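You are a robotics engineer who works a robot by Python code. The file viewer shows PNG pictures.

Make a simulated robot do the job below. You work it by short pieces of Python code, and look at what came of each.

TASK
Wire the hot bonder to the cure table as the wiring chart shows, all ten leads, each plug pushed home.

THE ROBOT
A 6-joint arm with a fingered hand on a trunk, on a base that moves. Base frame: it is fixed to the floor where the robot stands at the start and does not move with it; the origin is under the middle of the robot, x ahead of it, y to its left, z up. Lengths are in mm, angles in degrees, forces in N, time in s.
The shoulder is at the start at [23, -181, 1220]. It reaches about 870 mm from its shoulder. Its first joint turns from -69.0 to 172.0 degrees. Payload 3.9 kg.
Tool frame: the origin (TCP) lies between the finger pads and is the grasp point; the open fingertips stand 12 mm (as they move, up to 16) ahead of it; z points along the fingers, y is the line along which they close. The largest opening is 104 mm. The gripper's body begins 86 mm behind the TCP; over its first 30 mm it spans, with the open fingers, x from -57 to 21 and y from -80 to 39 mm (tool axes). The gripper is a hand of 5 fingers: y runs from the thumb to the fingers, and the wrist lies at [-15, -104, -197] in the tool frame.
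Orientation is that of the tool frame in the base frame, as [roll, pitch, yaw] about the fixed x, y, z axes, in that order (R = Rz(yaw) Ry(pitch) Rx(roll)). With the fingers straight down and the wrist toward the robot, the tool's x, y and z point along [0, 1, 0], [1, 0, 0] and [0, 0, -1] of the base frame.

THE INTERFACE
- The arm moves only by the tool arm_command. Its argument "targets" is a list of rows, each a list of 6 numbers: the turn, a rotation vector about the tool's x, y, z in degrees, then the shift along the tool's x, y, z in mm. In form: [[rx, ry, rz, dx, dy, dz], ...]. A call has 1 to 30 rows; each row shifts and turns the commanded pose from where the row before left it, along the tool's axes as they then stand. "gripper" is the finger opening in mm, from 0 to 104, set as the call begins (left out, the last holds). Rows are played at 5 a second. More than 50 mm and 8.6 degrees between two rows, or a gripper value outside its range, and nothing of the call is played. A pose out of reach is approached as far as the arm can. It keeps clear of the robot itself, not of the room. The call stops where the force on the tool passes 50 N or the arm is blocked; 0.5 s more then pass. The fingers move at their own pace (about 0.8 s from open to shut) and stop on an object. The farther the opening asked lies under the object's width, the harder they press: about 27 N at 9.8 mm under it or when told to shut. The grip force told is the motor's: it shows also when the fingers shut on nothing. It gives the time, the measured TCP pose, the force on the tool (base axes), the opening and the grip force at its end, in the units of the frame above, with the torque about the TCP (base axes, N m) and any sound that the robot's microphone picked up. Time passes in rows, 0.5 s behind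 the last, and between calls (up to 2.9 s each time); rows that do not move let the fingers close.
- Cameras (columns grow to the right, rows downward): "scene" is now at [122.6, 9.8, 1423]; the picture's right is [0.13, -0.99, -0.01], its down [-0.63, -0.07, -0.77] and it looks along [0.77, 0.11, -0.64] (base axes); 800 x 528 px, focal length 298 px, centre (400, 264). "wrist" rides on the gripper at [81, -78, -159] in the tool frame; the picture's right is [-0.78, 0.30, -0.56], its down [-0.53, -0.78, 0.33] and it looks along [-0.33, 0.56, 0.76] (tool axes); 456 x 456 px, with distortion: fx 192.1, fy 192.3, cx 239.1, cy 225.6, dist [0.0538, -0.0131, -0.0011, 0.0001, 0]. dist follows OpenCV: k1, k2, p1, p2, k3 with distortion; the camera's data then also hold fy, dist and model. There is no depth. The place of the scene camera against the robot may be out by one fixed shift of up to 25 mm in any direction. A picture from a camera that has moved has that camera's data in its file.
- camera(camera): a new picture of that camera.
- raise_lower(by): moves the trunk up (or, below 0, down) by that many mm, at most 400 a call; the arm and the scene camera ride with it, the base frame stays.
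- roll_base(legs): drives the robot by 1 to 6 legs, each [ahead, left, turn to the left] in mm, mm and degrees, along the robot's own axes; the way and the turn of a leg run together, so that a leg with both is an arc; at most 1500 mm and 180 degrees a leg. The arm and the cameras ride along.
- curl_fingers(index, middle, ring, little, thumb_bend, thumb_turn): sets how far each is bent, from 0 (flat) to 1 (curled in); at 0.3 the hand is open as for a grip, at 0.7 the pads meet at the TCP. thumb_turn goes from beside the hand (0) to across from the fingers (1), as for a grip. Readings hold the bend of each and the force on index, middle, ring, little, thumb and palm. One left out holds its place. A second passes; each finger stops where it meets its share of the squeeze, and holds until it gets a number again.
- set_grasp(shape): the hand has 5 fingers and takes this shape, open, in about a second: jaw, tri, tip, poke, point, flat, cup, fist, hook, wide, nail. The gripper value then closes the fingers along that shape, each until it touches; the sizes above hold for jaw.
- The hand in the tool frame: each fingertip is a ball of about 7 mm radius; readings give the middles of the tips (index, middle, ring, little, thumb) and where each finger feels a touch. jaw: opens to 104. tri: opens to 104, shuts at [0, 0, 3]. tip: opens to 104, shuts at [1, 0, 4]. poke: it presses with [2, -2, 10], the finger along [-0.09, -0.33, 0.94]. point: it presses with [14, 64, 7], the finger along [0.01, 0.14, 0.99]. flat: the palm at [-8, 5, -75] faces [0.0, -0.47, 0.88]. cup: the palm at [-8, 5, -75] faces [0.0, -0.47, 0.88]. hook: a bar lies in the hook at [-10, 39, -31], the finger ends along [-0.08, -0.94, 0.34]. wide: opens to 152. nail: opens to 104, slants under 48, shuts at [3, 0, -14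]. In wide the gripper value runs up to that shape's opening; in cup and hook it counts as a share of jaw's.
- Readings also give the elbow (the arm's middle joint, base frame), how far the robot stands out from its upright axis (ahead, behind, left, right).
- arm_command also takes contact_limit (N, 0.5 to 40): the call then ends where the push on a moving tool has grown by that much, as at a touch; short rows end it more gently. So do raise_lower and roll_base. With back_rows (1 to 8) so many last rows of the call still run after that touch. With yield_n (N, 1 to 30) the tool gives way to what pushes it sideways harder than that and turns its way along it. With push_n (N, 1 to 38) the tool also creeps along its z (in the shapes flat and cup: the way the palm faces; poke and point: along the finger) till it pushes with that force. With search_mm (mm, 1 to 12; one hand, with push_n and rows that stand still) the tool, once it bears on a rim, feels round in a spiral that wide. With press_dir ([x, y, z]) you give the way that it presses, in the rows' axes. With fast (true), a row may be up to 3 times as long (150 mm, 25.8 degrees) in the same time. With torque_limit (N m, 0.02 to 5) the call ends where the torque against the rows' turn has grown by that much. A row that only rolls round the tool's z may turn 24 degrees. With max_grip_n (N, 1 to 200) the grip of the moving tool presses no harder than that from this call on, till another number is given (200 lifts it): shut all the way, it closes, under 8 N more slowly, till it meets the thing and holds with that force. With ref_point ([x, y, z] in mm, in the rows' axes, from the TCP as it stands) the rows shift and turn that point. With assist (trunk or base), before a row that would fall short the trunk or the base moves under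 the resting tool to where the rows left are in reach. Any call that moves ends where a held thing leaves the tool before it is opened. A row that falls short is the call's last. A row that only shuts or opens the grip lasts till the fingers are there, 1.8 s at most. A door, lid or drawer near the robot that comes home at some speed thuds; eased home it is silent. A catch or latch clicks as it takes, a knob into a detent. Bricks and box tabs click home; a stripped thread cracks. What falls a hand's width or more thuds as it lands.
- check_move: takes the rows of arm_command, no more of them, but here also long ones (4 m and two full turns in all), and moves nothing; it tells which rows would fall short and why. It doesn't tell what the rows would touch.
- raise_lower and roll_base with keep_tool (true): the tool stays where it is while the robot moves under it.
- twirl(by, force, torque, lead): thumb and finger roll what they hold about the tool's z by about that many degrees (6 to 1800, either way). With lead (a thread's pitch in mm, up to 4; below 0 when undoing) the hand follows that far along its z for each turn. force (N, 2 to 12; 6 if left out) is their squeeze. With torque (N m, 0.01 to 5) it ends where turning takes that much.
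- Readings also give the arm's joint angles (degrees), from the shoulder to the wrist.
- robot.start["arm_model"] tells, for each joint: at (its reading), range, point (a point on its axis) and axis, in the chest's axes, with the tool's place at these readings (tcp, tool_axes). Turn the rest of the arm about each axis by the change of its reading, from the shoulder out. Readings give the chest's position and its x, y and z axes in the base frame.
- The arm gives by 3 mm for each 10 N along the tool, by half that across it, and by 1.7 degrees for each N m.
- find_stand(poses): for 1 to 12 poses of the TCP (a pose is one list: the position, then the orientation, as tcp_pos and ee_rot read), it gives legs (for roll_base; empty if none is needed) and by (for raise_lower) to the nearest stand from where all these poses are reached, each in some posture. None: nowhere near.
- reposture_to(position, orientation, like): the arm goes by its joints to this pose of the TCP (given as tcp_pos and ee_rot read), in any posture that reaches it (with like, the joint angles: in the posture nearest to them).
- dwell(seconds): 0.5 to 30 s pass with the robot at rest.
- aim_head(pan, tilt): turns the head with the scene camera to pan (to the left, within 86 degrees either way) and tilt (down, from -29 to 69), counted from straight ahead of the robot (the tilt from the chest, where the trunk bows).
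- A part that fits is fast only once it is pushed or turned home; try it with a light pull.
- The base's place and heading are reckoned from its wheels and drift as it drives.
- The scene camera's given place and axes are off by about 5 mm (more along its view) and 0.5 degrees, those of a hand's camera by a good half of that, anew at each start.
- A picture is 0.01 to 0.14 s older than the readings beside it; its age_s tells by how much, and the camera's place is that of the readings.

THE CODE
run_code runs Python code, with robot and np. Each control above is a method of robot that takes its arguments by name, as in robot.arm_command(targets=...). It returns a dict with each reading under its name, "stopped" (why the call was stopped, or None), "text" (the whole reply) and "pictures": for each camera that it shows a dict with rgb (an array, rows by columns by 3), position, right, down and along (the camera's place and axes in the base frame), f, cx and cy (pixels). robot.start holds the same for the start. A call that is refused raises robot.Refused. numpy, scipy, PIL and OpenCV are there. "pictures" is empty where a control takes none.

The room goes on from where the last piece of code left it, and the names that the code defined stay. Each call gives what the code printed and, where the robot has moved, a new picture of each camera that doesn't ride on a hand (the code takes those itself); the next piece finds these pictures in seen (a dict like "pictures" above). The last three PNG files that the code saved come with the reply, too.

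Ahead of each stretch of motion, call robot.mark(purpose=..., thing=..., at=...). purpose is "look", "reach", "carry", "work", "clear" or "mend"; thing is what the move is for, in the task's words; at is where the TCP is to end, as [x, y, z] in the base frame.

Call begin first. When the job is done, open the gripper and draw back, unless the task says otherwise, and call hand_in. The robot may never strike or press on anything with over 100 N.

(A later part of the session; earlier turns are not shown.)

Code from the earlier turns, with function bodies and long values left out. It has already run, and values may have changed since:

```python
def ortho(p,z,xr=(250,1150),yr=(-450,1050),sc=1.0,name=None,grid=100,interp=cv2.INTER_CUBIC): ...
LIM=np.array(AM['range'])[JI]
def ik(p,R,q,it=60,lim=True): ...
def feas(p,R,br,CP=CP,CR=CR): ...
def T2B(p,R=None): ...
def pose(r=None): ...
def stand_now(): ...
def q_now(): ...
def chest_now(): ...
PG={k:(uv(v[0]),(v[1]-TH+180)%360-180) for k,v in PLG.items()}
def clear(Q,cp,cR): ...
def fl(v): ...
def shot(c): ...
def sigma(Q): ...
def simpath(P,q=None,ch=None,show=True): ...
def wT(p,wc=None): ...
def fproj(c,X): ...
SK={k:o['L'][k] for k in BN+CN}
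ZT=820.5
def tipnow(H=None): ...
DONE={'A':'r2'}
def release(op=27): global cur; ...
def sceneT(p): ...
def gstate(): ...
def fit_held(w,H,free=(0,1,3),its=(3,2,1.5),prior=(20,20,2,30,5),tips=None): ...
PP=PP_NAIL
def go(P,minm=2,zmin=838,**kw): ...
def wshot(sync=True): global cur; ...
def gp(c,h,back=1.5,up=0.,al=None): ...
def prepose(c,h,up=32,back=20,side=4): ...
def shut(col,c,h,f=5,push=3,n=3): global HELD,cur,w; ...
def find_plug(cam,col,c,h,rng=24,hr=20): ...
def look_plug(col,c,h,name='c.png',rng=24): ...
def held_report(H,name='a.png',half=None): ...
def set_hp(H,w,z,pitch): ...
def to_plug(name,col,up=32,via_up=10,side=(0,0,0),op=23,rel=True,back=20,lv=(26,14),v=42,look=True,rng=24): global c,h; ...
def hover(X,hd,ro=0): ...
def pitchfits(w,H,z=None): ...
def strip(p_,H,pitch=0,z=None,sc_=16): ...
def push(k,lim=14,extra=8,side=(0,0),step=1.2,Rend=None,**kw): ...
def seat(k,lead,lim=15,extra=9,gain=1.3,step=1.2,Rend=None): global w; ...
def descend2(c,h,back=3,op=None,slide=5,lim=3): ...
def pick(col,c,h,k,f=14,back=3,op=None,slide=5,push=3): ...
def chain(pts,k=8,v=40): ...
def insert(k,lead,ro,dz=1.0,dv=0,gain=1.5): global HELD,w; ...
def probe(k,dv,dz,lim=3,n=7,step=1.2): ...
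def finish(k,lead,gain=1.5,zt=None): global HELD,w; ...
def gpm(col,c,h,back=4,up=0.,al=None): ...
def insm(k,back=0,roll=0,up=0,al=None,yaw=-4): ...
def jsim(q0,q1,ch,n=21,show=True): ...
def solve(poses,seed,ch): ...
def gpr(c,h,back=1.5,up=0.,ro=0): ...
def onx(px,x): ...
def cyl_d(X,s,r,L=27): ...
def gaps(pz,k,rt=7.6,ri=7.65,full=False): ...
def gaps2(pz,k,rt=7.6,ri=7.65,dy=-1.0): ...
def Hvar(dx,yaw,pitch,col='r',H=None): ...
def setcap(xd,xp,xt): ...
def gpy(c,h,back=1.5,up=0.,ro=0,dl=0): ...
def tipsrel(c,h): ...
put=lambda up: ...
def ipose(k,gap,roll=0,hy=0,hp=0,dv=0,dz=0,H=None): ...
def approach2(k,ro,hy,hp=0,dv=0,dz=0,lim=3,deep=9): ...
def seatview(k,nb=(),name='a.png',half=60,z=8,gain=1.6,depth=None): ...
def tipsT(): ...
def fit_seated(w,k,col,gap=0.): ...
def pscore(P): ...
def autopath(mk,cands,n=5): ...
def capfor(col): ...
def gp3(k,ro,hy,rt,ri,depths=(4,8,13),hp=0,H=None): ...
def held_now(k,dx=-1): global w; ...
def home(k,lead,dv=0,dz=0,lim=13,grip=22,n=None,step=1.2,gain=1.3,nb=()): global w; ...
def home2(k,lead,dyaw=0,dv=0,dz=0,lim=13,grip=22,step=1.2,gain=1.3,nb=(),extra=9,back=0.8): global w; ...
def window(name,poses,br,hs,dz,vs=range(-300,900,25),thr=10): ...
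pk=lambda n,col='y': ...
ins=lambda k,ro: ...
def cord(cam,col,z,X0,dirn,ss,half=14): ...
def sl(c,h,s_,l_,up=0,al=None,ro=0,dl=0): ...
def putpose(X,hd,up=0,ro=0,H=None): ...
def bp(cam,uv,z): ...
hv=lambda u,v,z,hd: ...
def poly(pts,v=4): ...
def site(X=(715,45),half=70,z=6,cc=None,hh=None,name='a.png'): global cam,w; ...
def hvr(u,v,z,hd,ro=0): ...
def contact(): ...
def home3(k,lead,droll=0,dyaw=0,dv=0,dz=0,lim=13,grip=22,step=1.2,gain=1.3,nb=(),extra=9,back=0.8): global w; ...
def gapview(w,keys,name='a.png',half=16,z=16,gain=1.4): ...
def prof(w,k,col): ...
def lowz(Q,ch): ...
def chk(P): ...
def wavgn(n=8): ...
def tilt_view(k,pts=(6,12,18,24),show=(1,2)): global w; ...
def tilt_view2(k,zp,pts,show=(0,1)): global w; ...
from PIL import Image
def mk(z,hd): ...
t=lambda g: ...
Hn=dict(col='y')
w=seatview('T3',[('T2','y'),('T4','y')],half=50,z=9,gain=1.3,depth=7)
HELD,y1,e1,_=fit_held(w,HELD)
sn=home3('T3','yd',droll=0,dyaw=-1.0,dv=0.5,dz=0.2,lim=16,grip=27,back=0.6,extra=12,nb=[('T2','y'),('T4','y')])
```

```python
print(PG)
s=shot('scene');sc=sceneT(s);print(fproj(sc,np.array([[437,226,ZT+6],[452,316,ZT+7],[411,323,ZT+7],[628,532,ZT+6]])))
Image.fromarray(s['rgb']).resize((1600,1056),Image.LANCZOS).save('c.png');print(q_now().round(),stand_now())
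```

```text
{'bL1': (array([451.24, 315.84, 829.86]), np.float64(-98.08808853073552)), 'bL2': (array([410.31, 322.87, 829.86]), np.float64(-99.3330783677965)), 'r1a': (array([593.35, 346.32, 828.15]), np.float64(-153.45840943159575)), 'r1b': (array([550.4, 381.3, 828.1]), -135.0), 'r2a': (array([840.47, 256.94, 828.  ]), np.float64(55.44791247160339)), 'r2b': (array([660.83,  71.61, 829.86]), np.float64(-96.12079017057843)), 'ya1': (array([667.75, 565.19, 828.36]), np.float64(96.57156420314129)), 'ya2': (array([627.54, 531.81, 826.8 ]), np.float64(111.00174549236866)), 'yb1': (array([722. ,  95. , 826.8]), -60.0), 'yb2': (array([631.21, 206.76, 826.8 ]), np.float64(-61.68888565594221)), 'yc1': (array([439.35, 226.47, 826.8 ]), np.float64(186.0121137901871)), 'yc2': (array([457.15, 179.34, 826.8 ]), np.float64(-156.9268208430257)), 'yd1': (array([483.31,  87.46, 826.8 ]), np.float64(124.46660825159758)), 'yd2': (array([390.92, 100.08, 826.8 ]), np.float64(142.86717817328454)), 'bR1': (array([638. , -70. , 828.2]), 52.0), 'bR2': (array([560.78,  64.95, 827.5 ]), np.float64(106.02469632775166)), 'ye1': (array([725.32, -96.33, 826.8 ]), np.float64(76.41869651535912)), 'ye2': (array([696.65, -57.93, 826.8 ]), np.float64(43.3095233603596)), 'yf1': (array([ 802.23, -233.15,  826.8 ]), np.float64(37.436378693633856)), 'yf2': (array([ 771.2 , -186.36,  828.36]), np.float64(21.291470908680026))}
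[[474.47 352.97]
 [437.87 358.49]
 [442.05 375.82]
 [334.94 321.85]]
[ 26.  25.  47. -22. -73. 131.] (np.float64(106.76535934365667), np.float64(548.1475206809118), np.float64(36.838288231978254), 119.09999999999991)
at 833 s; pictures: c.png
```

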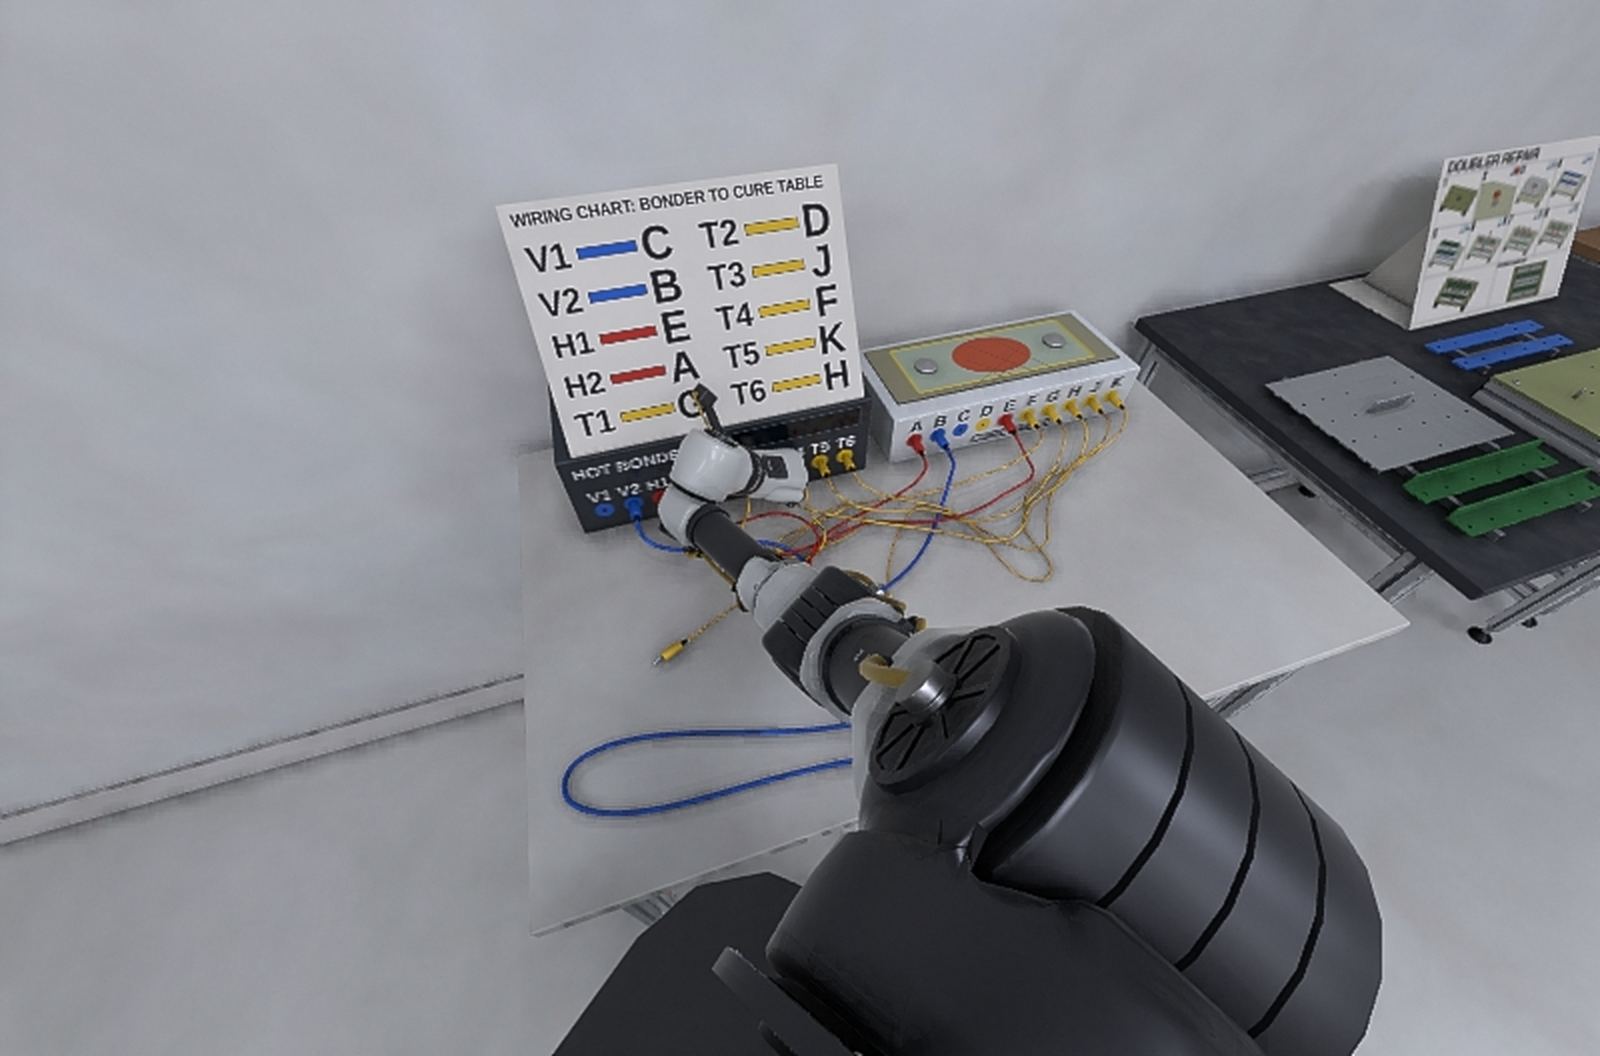

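```python
c,h=PG['yc1'];a=pose();X0=a[0]+a[1]@PP
up=(a[0]+[-14,0,34],a[1])
def mk(u1,v1,h1,u2,v2,h2,z):
    return chain([a,(a[0]+[-4,0,12],a[1]),up,hv(u1,v1,z,h1),hv(u2,v2,z-15,h2),prepose(c,h,40,26)])
cands=[(u1,v1,h1,u2,v2,h2,110) for (u1,v1) in [(700,300),(700,340),(680,260)] for h1 in (45,60,75) for (u2,v2) in [(560,250),(560,300),(560,210)] for h2 in (110,125,140)]
P=autopath(mk,cands);Q,inf=simpath(P);print(Q[::2].round())
print(chk(P))
Q2,inf=simpath([prepose(c,h,40,26),gp(c,h,14,14),gp(c,h,9,0)],q=Q[-1])
```

```text
(700, 340, 75, 560, 300, 140, 110) 26 [-0.0, 49.0, 42.0, 114.0, 35.0, 20.0] sg 1 cl 40 err 83.0 step 26
(700, 300, 75, 560, 210, 140, 110) 26 [-24.0, 40.0, 45.0, -54.0, 35.0, -96.0] sg 1 cl 40 err 66.6 step 54
(700, 300, 75, 560, 300, 140, 110) 26 [-28.0, 32.0, 45.0, -9.0, 35.0, -96.0] sg 1 cl 40 err 69.1 step 65
(700, 340, 75, 560, 250, 140, 110) 26 [-26.0, 48.0, 42.0, 134.0, 35.0, 20.0] sg 2 cl 40 err 92.7 step 56
(700, 340, 75, 560, 300, 125, 110) 26 [-17.0, 49.0, 42.0, 114.0, 35.0, -5.0] sg 1 cl 40 err 96.0 step 55
{'n': 26, 'err': np.float64(83.0), 'margin': [-0.0, 49.0, 42.0, 114.0, 35.0, 20.0], 'clear': 40, 'sigma': 1, 'step': 26, 'zmin': 853, 'qend': [-46.0, 67.0, 64.0, -50.0, 76.0, 72.0]}
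[[ 23.  26.  54. -20. -77. 129.]
 [  8.  31.  77. -12. -77. 121.]
 [ -5.  39.  90.  -4. -70. 116.]
 [-19.  49.  99.   3. -57. 116.]
 [-37.  64. 102.   2. -39. 126.]
 [-51.  76.  94. -22. -15. 152.]
 [-57.  76.  89. -14.  -3. 134.]
 [-58.  73.  88.  -2.  15. 108.]
 [-62.  74.  86.  -2.  24.  97.]
 [-65.  77.  85.  -2.  33.  86.]
 [-66.  79.  79.  -8.  47.  78.]
 [-54.  72.  69. -31.  65.  77.]
 [-47.  67.  64. -47.  74.  73.]]
(False, "would fall short: row 10, 11, 12, 13, 14, 15, 16, 17, 18, 20, 22 (row 10: the arm can't take that pose from this posture; short by 4.0 mm and 2.0 degrees; anoth")
{'n': 3, 'err': np.float64(0.0), 'margin': [20.0, 80.0, 56.0, 103.0, 36.0, 100.0], 'clear': 41, 'sigma': 34, 'step': 8, 'zmin': 813, 'qend': [-37.0, 58.0, 58.0, -61.0, 79.0, 72.0]}
at 833 s; pictures: scene
```

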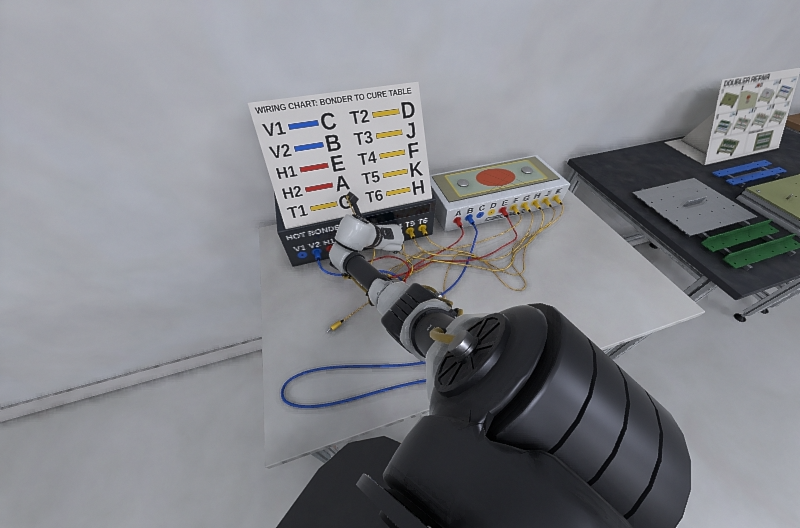

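```python
ch=chest_now();cp,cR=ch
rng=np.random.default_rng(0)
def sols(pz,ch=None,n=60):
    cp,cR=ch or chest_now();out=[]
    for i in range(n):
        sd=LIM[:,0]+rng.random(6)*(LIM[:,1]-LIM[:,0]);q,e=ik(cR.T@(pz[0]-cp),cR.T@pz[1],sd,50)
        if e<0.5 and not any(np.abs(q-o).max()<3 for o in out): out.append(q)
    return out
def showsols(nm,pz,ch=None):
    ch=ch or chest_now()
    print(nm,[(q.round().astype(int).tolist(),int(sigma(q)[0]),int(clear(q[None],*ch)[0])) for q in sols(pz,ch)])
showsols('pick',gp(c,h,9,0));showsols('pre',prepose(c,h,40,26))
for u,v,hd in [(470,330,150),(520,440,110),(520,440,140),(600,430,70),(600,350,100),(700,420,30)]: showsols(str((u,v,hd)),hv(u,v,60,hd))
showsols('T1',ipose('T1',10,1,2,H=Hn));showsols('ya2',gp(*PG['ya2'],9,0))
```

```text
pick [([-37, 58, 58, -61, 79, 72], 47, 41), ([-41, 69, 80, 125, -68, -90], 44, 41)]
pre [([-51, 82, 82, 142, -64, -96], 28, 81), ([-46, 67, 64, -50, 76, 72], 33, 81)]
(470, 330, 150) []
(520, 440, 110) [([-51, 51, 117, 9, -16, 73], 27, 94)]
(520, 440, 140) [([-46, 75, 115, 99, -15, -13], 16, 94), ([-40, 60, 93, -57, 32, 128], 45, 94)]
(600, 430, 70) [([-35, 33, 114, -11, -45, 100], 68, 94)]
(600, 350, 100) []
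(700, 420, 30) [([-7, 20, 96, -24, -73, 116], 95, 94)]
T1 [([25, 17, 52, -30, -76, 135], 75, 52), ([24, 30, 63, 163, 83, -55], 86, 52)]
ya2 [([-13, 30, 98, 42, -40, 23], 64, 41)]
at 833 s; pictures: none, as the robot has not moved
```

```python
def nmap(hd,z,us,vs,ch=None,br='N'):
    cp,cR=ch or chest_now();rows=[]
    for u in us:
        r=''
        for v in vs:
            p,R=hv(u,v,z,hd);m,q=feas(p,R,br[0],cp[None],cR[None]);sg=sigma(q)[0];cl=clear(q,cp[None],cR[None])[0]
            r+=(f'{int(sg):4d}' if m[0]>5 and cl>3 else '   .')
        rows.append(f'{u:4d} '+r)
    return rows
vs=list(range(560,180,-40));us=list(range(720,400,-40))
for hds in [(186,170,155),(140,120,100),(80,60,40)]:
    M=[nmap(hd,60,us,vs) for hd in hds];print(hds);print('   '.join('     '+''.join(f'{v:4d}' for v in vs) for _ in hds))
    for r in zip(*M): print('   '.join(r))
```

```text
(186, 170, 155)
      560 520 480 440 400 360 320 280 240 200         560 520 480 440 400 360 320 280 240 200         560 520 480 440 400 360 320 280 240 200
 720    .   .   .   .   .   .   .   .   .   .    720    .   .   .   .   .   .   .   .   .   .    720   47  46  42  37  28   9   .   .   .   .
 680   13  20  20  14   .   .   .   .   .   .    680   50  50  47  43  36  26   .   .   .   .    680   67  64  60  55  49  43  34  18   .   .
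 640   55  55  54  50  46  39  30  12   .   .    640   70  67  63  58  53  47  40  30   6   .    640   78  73  67  61  55  49  44  38  29   .
 600   73  71  67  63  58  53  47  40  31  11    600   80  75  69  63  57  51  46  41  35  23    600   84  77  69  60  53  46  42  39  36  30
 560   84  78  72  66  60  54  49  44  40  34    560   86  78  69  61  53  47  42  39  36  33    560   83  76  66  54  42  35  31  30  31  32
 520   88  80  72  63  55  48  42  38  36  34    520   85  76  65  55  45  36  30  28  28  30    520   77  69  57  41  27  20   .   .   .   .
 480   85  77  68  58  48  38  30  25  23  25    480   79  71  60  46  32  22   .   .   .   .    480   72  63  49  26  15   .   .   .   .   .
 440   79  72  63  51  38  25  14   .   .   .    440   73  65  54  37  19   .   .   .   .   .    440   68  60  44  11   .   .   .   .   .   .
(140, 120, 100)
      560 520 480 440 400 360 320 280 240 200         560 520 480 440 400 360 320 280 240 200         560 520 480 440 400 360 320 280 240 200
 720   66  63  59  54  48  40  30   6   .   .    720   71  65  59  54  50  50  47  40  31   8    720   78  71  62  51  40  28  19  23  31  34
 680   75  70  65  60  55  49  43  36  24   .    680   73  65  56  47  40  38  38  37  36  31    680   81  74  64  50  35   .   .   .   .   .
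 640   77  71  65  60  54  47  42  39  35  27    640   73  64  52  38  23  19   .   .   .   .    640   84  78  67  50  30   .   .   .   .   .
 600   75  67  58  49  40  33  30  30  32  32    600   74  64  50  31   .   .  12   .   .   .    600   85  81  71  47   .   .   .   .   .   .
 560   73  63  49  33  21   .   .   .   .   .    560   75  66  51  28   .   .   .   .   .   .    560   84  82  73  40   .   .   .   .   .   .
 520   70  60  42  16   .   .   .   .   .   .    520   74  69  55   .   .   .   .   .   .   .    520   82  79  69  32   .   .   .   .   .   .
 480   68  60  41   .   .   .   .   .   .   .    480   73  70  60   .   .   .   .   .   .   .    480   80  77  66  28   .   .   .   .   .   .
 440   66  60  46   .   .   .   .   .   .   .    440   71  69  64   .   .   .   .   .   .   .    440   78  75  66  28   .   .   .   .   .   .
(80, 60, 40)
      560 520 480 440 400 360 320 280 240 200         560 520 480 440 400 360 320 280 240 200         560 520 480 440 400 360 320 280 240 200
 720   87  84  79  70  58  43  28   .   .   .    720   86  87  87  85  79  69  54  37  19   .    720   90  91  92  92  92  91  82  68  54  38
 680   88  87  82  72  55  34   .   .   .   .    680   86  87  87  85  77  63  44  24   .   .    680   89  90  91  91  91  86  72  56  36   .
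 640   89  88  84  69  47  20   .   .   .   .    640   84  85  85  83  72  55  34   .   .   .    640   88  88  89  89  88  79  64  45   .   .
 600   87  87  81  63  38  14   .   .   .   .    600   80  82  82  79  67  49  27   .   .   .    600   84  85  86  86  86  76  59  38   .   .
 560   85  86  77  57  32   .   .   .   .   .    560   76  78  78  75  63  46   .   .   .   .    560   80  81  82  83  83  74  58  37   .   .
 520   82  83  73  53  28   .   .   .   .   .    520   70  72  73  70  59  45   .   .   .   .    520    .  75  77  78  79  74  60   .   .   .
 480   79  80  69  48  26   .   .   .   .   .    480    .  65  66  63  55  44   .   .   .   .    480    .   .  70  72  73  71  62   .   .   .
 440    .  78  65  43   .   .   .   .   .   .    440    .   .  56  54  47   .   .   .   .   .    440    .   .   .  63  65  65   .   .   .   .
at 833 s; pictures: none, as the robot has not moved
```

```python
a=pose();up=(a[0]+[-16,0,34],a[1])
def mk(v1,v2,u3,v3,z):
    return chain([(a[0]+[-2,0,0],a[1]),(a[0]+[-5,0,14],a[1]),up,hv(740,v1,z,45),hv(690,v2,z,105),hv(u3,v3,z-10,155),hv(530,275,z-30,184),prepose(c,h,36,28)])
cands=[(v1,v2,u3,v3,100) for v1 in (360,390) for v2 in (400,420,440) for (u3,v3) in [(620,340),(610,370),(640,330)]]
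P=autopath(mk,cands);Q,inf=simpath(P);print(Q[::3].round());print(len(P),chk(P))
```

```text
(360, 440, 640, 330, 100) 28 [18.0, 49.0, 40.0, 26.0, 35.0, 43.0] sg 29 cl 41 err 0.0 step 29
(390, 440, 640, 330, 100) 28 [18.0, 49.0, 40.0, 26.0, 35.0, 43.0] sg 29 cl 41 err 0.0 step 29
(360, 440, 610, 370, 100) 28 [18.0, 49.0, 40.0, 26.0, 35.0, 43.0] sg 28 cl 41 err 0.0 step 26
(390, 440, 610, 370, 100) 28 [18.0, 49.0, 40.0, 26.0, 35.0, 43.0] sg 28 cl 41 err 0.0 step 26
(360, 440, 620, 340, 100) 28 [18.0, 49.0, 40.0, 26.0, 35.0, 43.0] sg 26 cl 41 err 0.0 step 31
{'n': 28, 'err': np.float64(0.0), 'margin': [18.0, 49.0, 40.0, 26.0, 35.0, 43.0], 'clear': 41, 'sigma': 29, 'step': 29, 'zmin': 849, 'qend': [-48.0, 79.0, 81.0, 138.0, -65.0, -94.0]}
[[ 23.  26.  55. -20. -77. 129.]
 [  2.  33.  85. -10. -75. 118.]
 [-16.  44. 100.  -1. -60. 114.]
 [-25.  52. 103.   8. -42. 101.]
 [-27.  57. 104.  29. -29.  73.]
 [-29.  70. 102.  80. -21.  21.]
 [-23.  73.  85. 125. -44. -38.]
 [-17.  70.  75. 124. -69. -59.]
 [-33.  75.  81. 128. -72. -80.]
 [-48.  79.  81. 138. -65. -94.]]
28 (True, 'every row is in reach\nfingertips at the last pose, as now bent (base frame): [[400.0, 332.0, 860.0], [435.0, 332.0, 896.0], [453.0, 336.0, 895.0], [465.0, 338.0')
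at 833 s; pictures: scene
```

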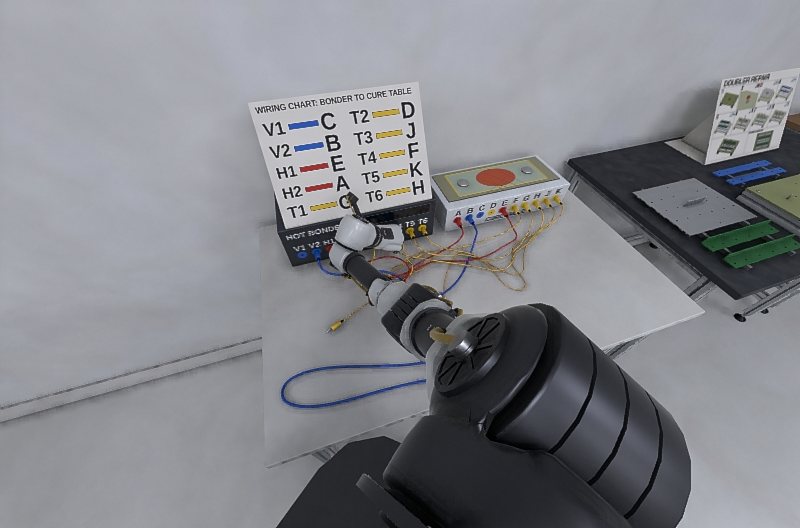

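```python
release(12);gstate()
robot.mark(purpose='reach',thing='free plug of the yellow lead in G',at=fl(T2B(gp(c,h,9)[0])))
d0=pose()[0]-a[0];print(d0.round(1))
P=[(p+d0*max(0,1-i/4),R) for i,(p,R) in enumerate(P)]
ok=go(P,gripper=12);print(ok);gstate()
try: c,h=look_plug('y',c,h)
except Exception as e: print(e)
```

```text
t 834.6 z 855.6 w 11.7 grip 0.1 [0.8, 0.0, 0.0, 0.1, 4.5, 0.1] tips [3.0, 12.7, -12.4] [2.2, -11.6, -16.4] touch [[0.8, 37.7, -13.8], None, None, None, [-1.0, -40.0, -14.1]] F [ 0.4 -2.   0.4] None
[-0.8 -0.4  1.7]
{'n': 28, 'err': np.float64(0.0), 'margin': [19.0, 49.0, 40.0, 26.0, 35.0, 43.0], 'clear': 43, 'sigma': 29, 'step': 28, 'zmin': 849, 'qend': [-47.0, 79.0, 81.0, 138.0, -66.0, -94.0]}
True
t 841.4 z 847.6 w 12.1 grip 0.0 [0.0, 0.0, 0.0, 0.0, 0.1, 0.0] tips [4.0, 12.9, -12.3] [3.1, -14.2, -15.0] touch None F [0.2 0.5 0.1] None
plug [436.3 227.1 826.8] 187.6 res 0.14 frac 1.0 moved [-3.1  0.6]
at 841 s; pictures: scene, c.png
```

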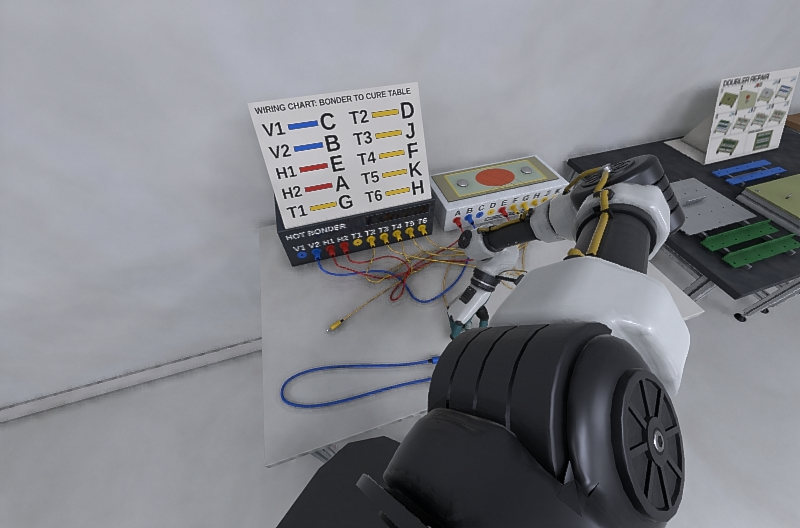

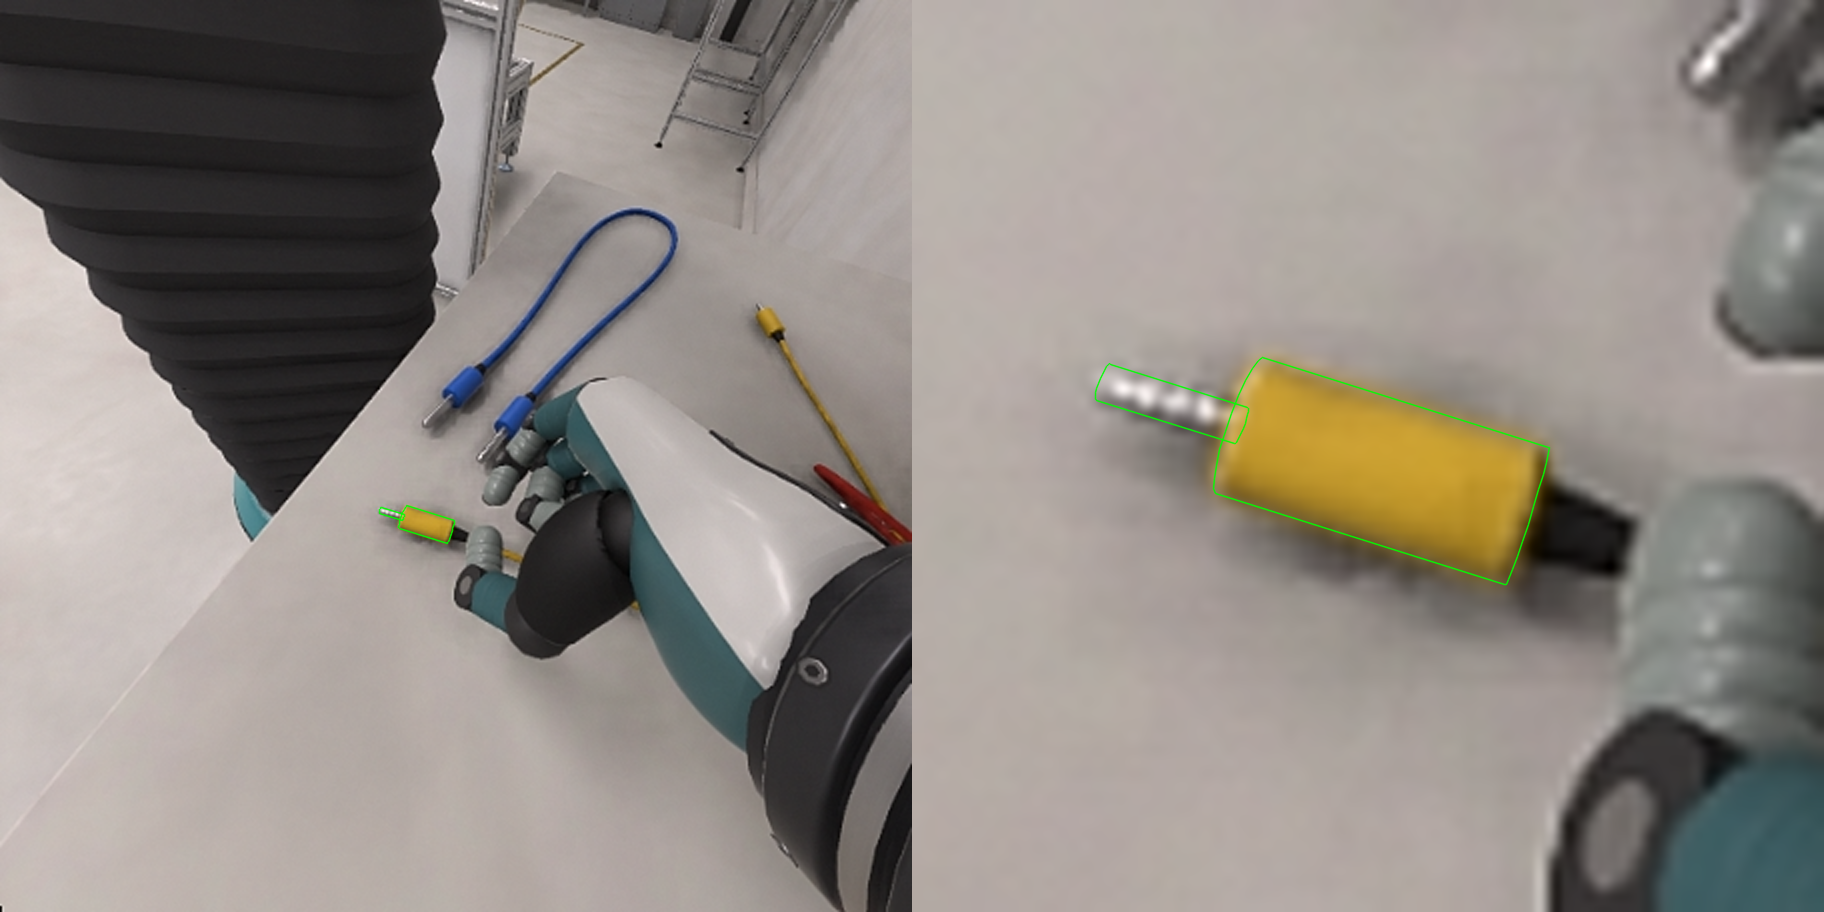

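```python
w=wshot();cam=wT(w)
for k in ['bL1','bL2']:
    cc,hh,e,fr=find_plug(cam,'b',*PG[k],12);print(k,cc.round(1),round(hh,1),round(e,2),round(fr,2))
s=shot('scene');sc=sceneT(s);ortho(sc,ZT+4,xr=(520,900),yr=(-100,640),sc=2.2,name='b.png')
descend2(c,h,back=9.5,op=19)
c,h=look_plug('y',c,h,rng=3);tipsrel(c,h)
```

```text
bL1 [453.4 318.9 828.1] -99.8 0.1 0.84
bL2 [412.5 326.2 828.1] -100.0 0.12 0.89
STOP stopped in row 9: the force on the tool changed by as much as was asked; the commanded pose now lies on the row's line, as far along as the tool got
down: err (array([-0.9, -2.6, -0.3]), array([ 0.3, -0.1,  0.1])) tips z [826.5 827.8] [[-2.6, 20.1, -8.0], None, None, None, [-2.9, -20.4, -8.9]] [-0.5  0.4  0.9]
plug [434.9 224.7 826.8] 187.6 res 0.14 frac 0.99 moved [-1.4 -2.4]
tips z [6.7 8. ] l [-16.7  18.8] s [-7.3 -8.5]
at 844 s; pictures: scene, b.png, c.png
```

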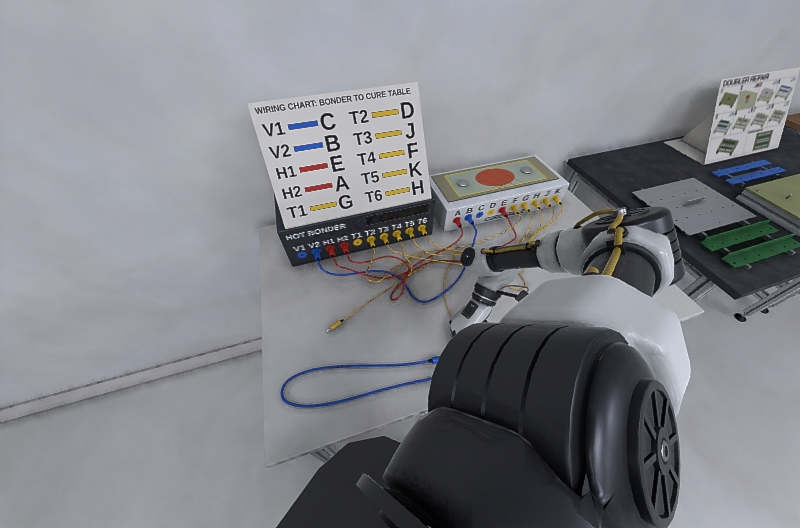

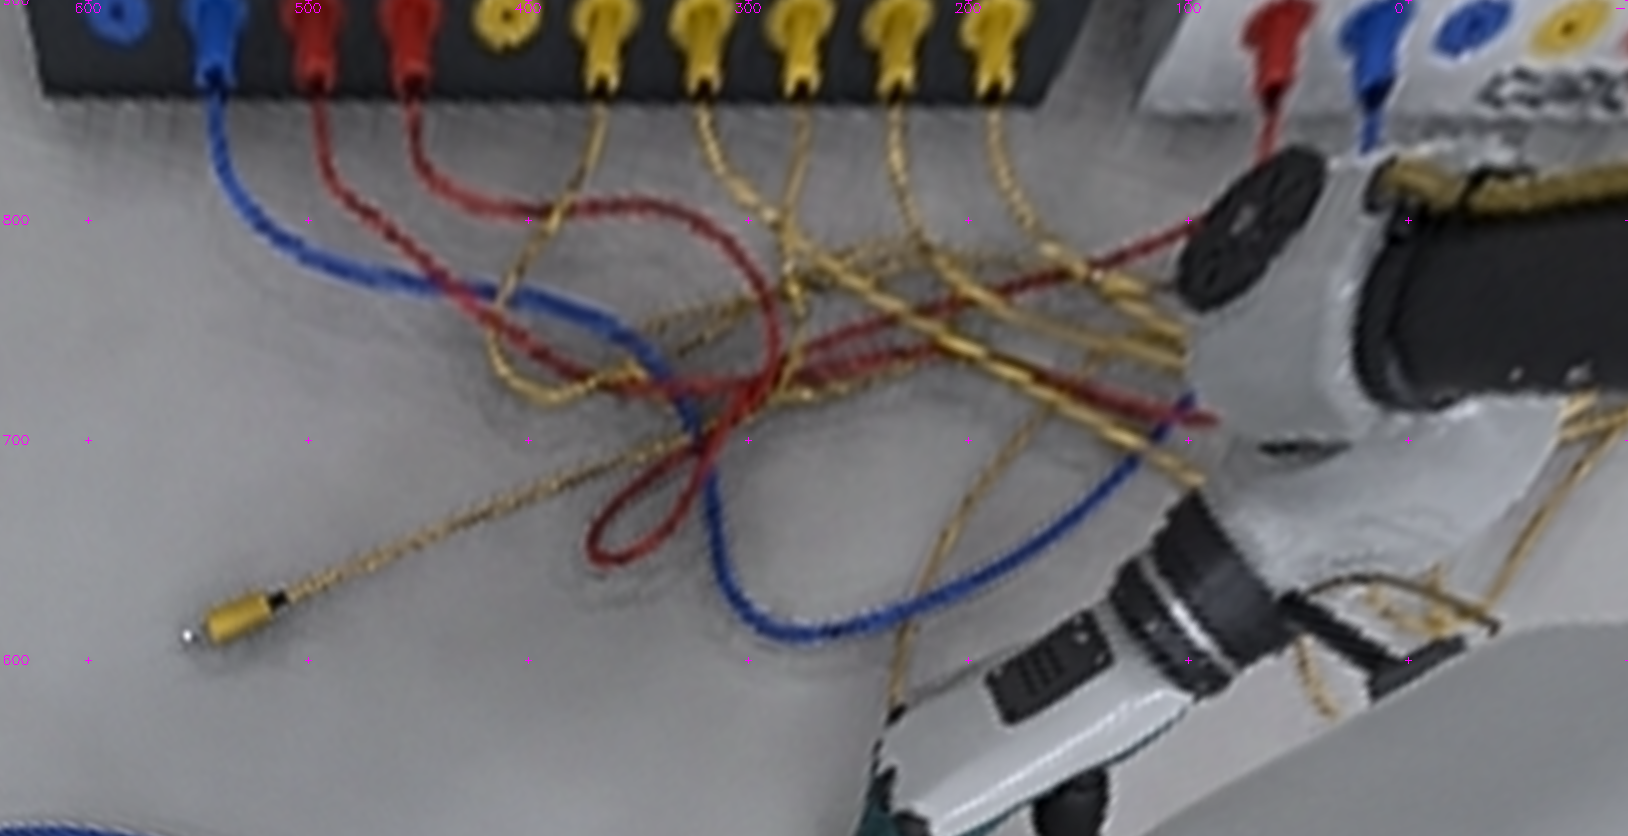

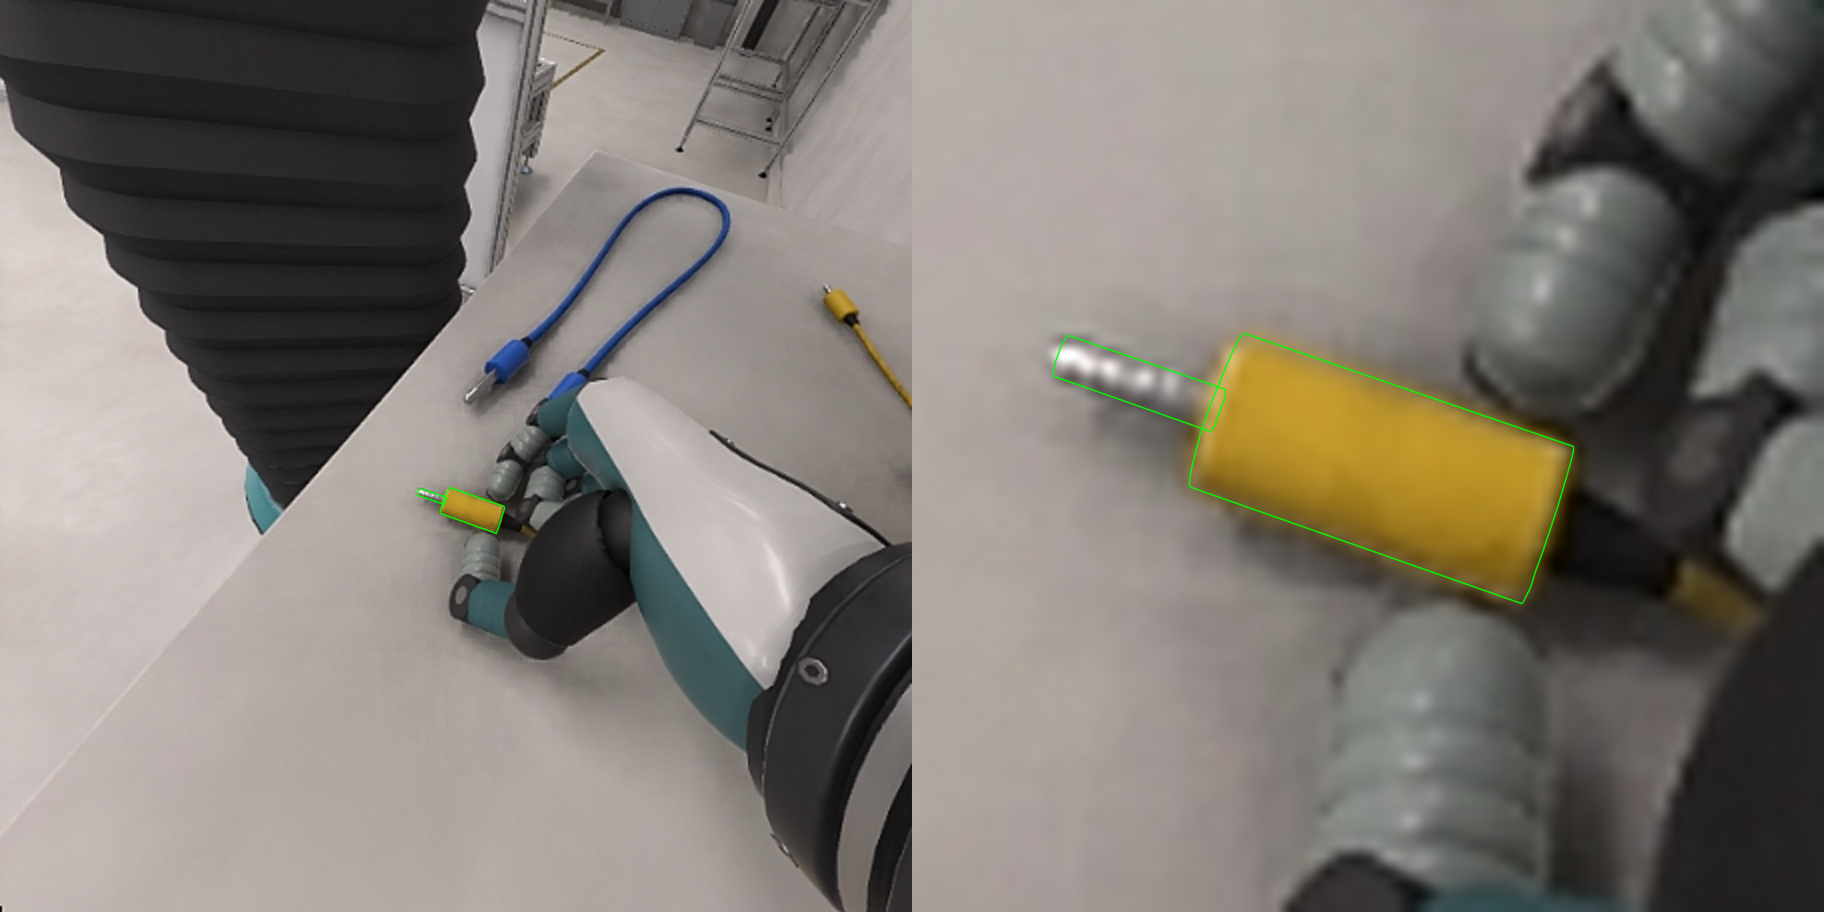

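```python
PG['bL1']=(np.array([453.4,318.9,828.1]),-99.8);PG['bL2']=(np.array([412.5,326.2,828.1]),-100.0)
shut('y',c,h)
a=pose();X=a[0]+a[1]@PP
def mk(z,v2,v3):
    return [(a[0]+[0,0,5],a[1]),(a[0]+[3,0,13],a[1])]+chain([(a[0]+[3,0,13],a[1]),hv(462,232,34,h),hv(505,290,42,186),hv(545,v2,48,174),hv(595,v3,55,150)],v=34)
P=autopath(mk,[(0,v2,v3) for v2 in (350,370) for v3 in (400,420)]);print(chk(P))
```

```text
t 845.9 z 812.5 w 8.6 grip 5.0 [6.6, 0.0, 0.1, 0.0, 4.0, 0.0] tips [2.7, 10.0, -14.9] [2.2, -12.7, -16.2] touch [[1.2, 8.2, -11.0], None, None, None, [2.8, -7.5, -15.1]] F [ 0.3 -0.   2.2] None
expected [ 5.5 -0.6 14.3 -0.1  0.1]
held [ 3.7  1.8 14.3  1.1  0.1] 0.12 | pitch free [ 3.4  1.8 14.3 -1.  -4. ] 0.08 | contacts mid [-4.4 -0.3 12.5]
(0, 350, 400) 12 [22.0, 73.0, 53.0, 34.0, 43.0, 80.0] sg 38 cl 46 err 0.0 step 7
(0, 350, 420) 12 [22.0, 73.0, 51.0, 34.0, 43.0, 80.0] sg 38 cl 46 err 0.0 step 8
(0, 370, 400) 12 [22.0, 73.0, 53.0, 34.0, 43.0, 80.0] sg 37 cl 46 err 0.0 step 7
(0, 370, 420) 12 [22.0, 73.0, 51.0, 34.0, 43.0, 80.0] sg 37 cl 46 err 0.0 step 7
(True, 'every row is in reach\nfingertips at the last pose, as now bent (base frame): [[494.0, 533.0, 873.0], [519.0, 512.0, 904.0], [535.0, 505.0, 902.0], [546.0, 500.0')
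at 846 s; pictures: scene, b.png
```

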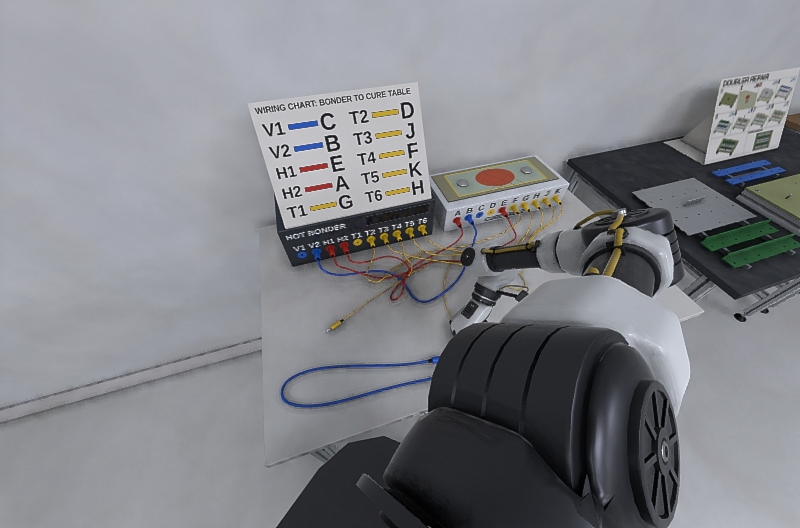

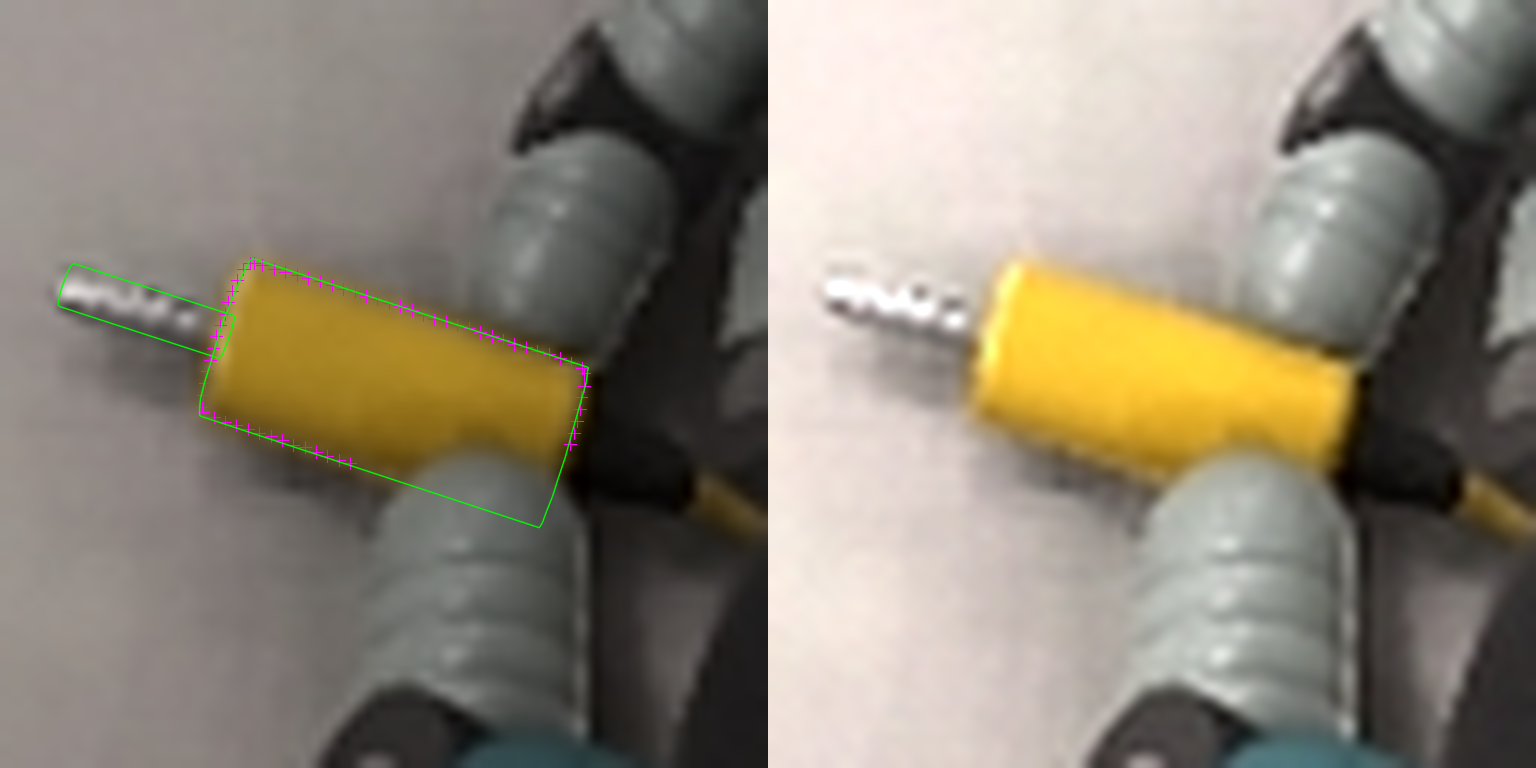

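```python
robot.mark(purpose='carry',thing='yellow lead plug to socket T1',at=fl(T2B(ipose('T1',24,1,2)[0])))
ok=go(P,zmin=825,gripper=0,max_grip_n=16);print(ok);gstate();HELD,w=held_report(HELD)
Image.fromarray(w['rgb']).resize((912,912),Image.LANCZOS).save('b.png')
s=shot('scene');sc=sceneT(s);_=ortho(sc,ZT+4,xr=(480,900),yr=(-300,640),sc=1.8,name='c.png')
```

```text
{'n': 12, 'err': np.float64(0.0), 'margin': [22.0, 73.0, 53.0, 34.0, 43.0, 80.0], 'clear': 46, 'sigma': 38, 'step': 7, 'zmin': 818, 'qend': [-21.0, 64.0, 91.0, 112.0, -50.0, -39.0]}
True
t 849.5 z 859.0 w 7.4 grip 7.0 [5.2, 0.1, 0.1, 0.1, 5.1, 0.0] tips [4.5, 9.6, -14.7] [3.9, -13.3, -16.2] touch [[3.8, 4.8, -12.9], None, None, None, [3.1, -7.4, -14.4]] F [-0.2  0.  -0.4] None
held [ 4.   2.1 14.3 -2.3  0.1] 0.09 | pitch free [ 4.4  2.1 14.3  0.1  5.1] 0.09 | contacts mid [-3.4  1.3 13.7]
at 850 s; pictures: scene, a.png, b.png, c.png
```

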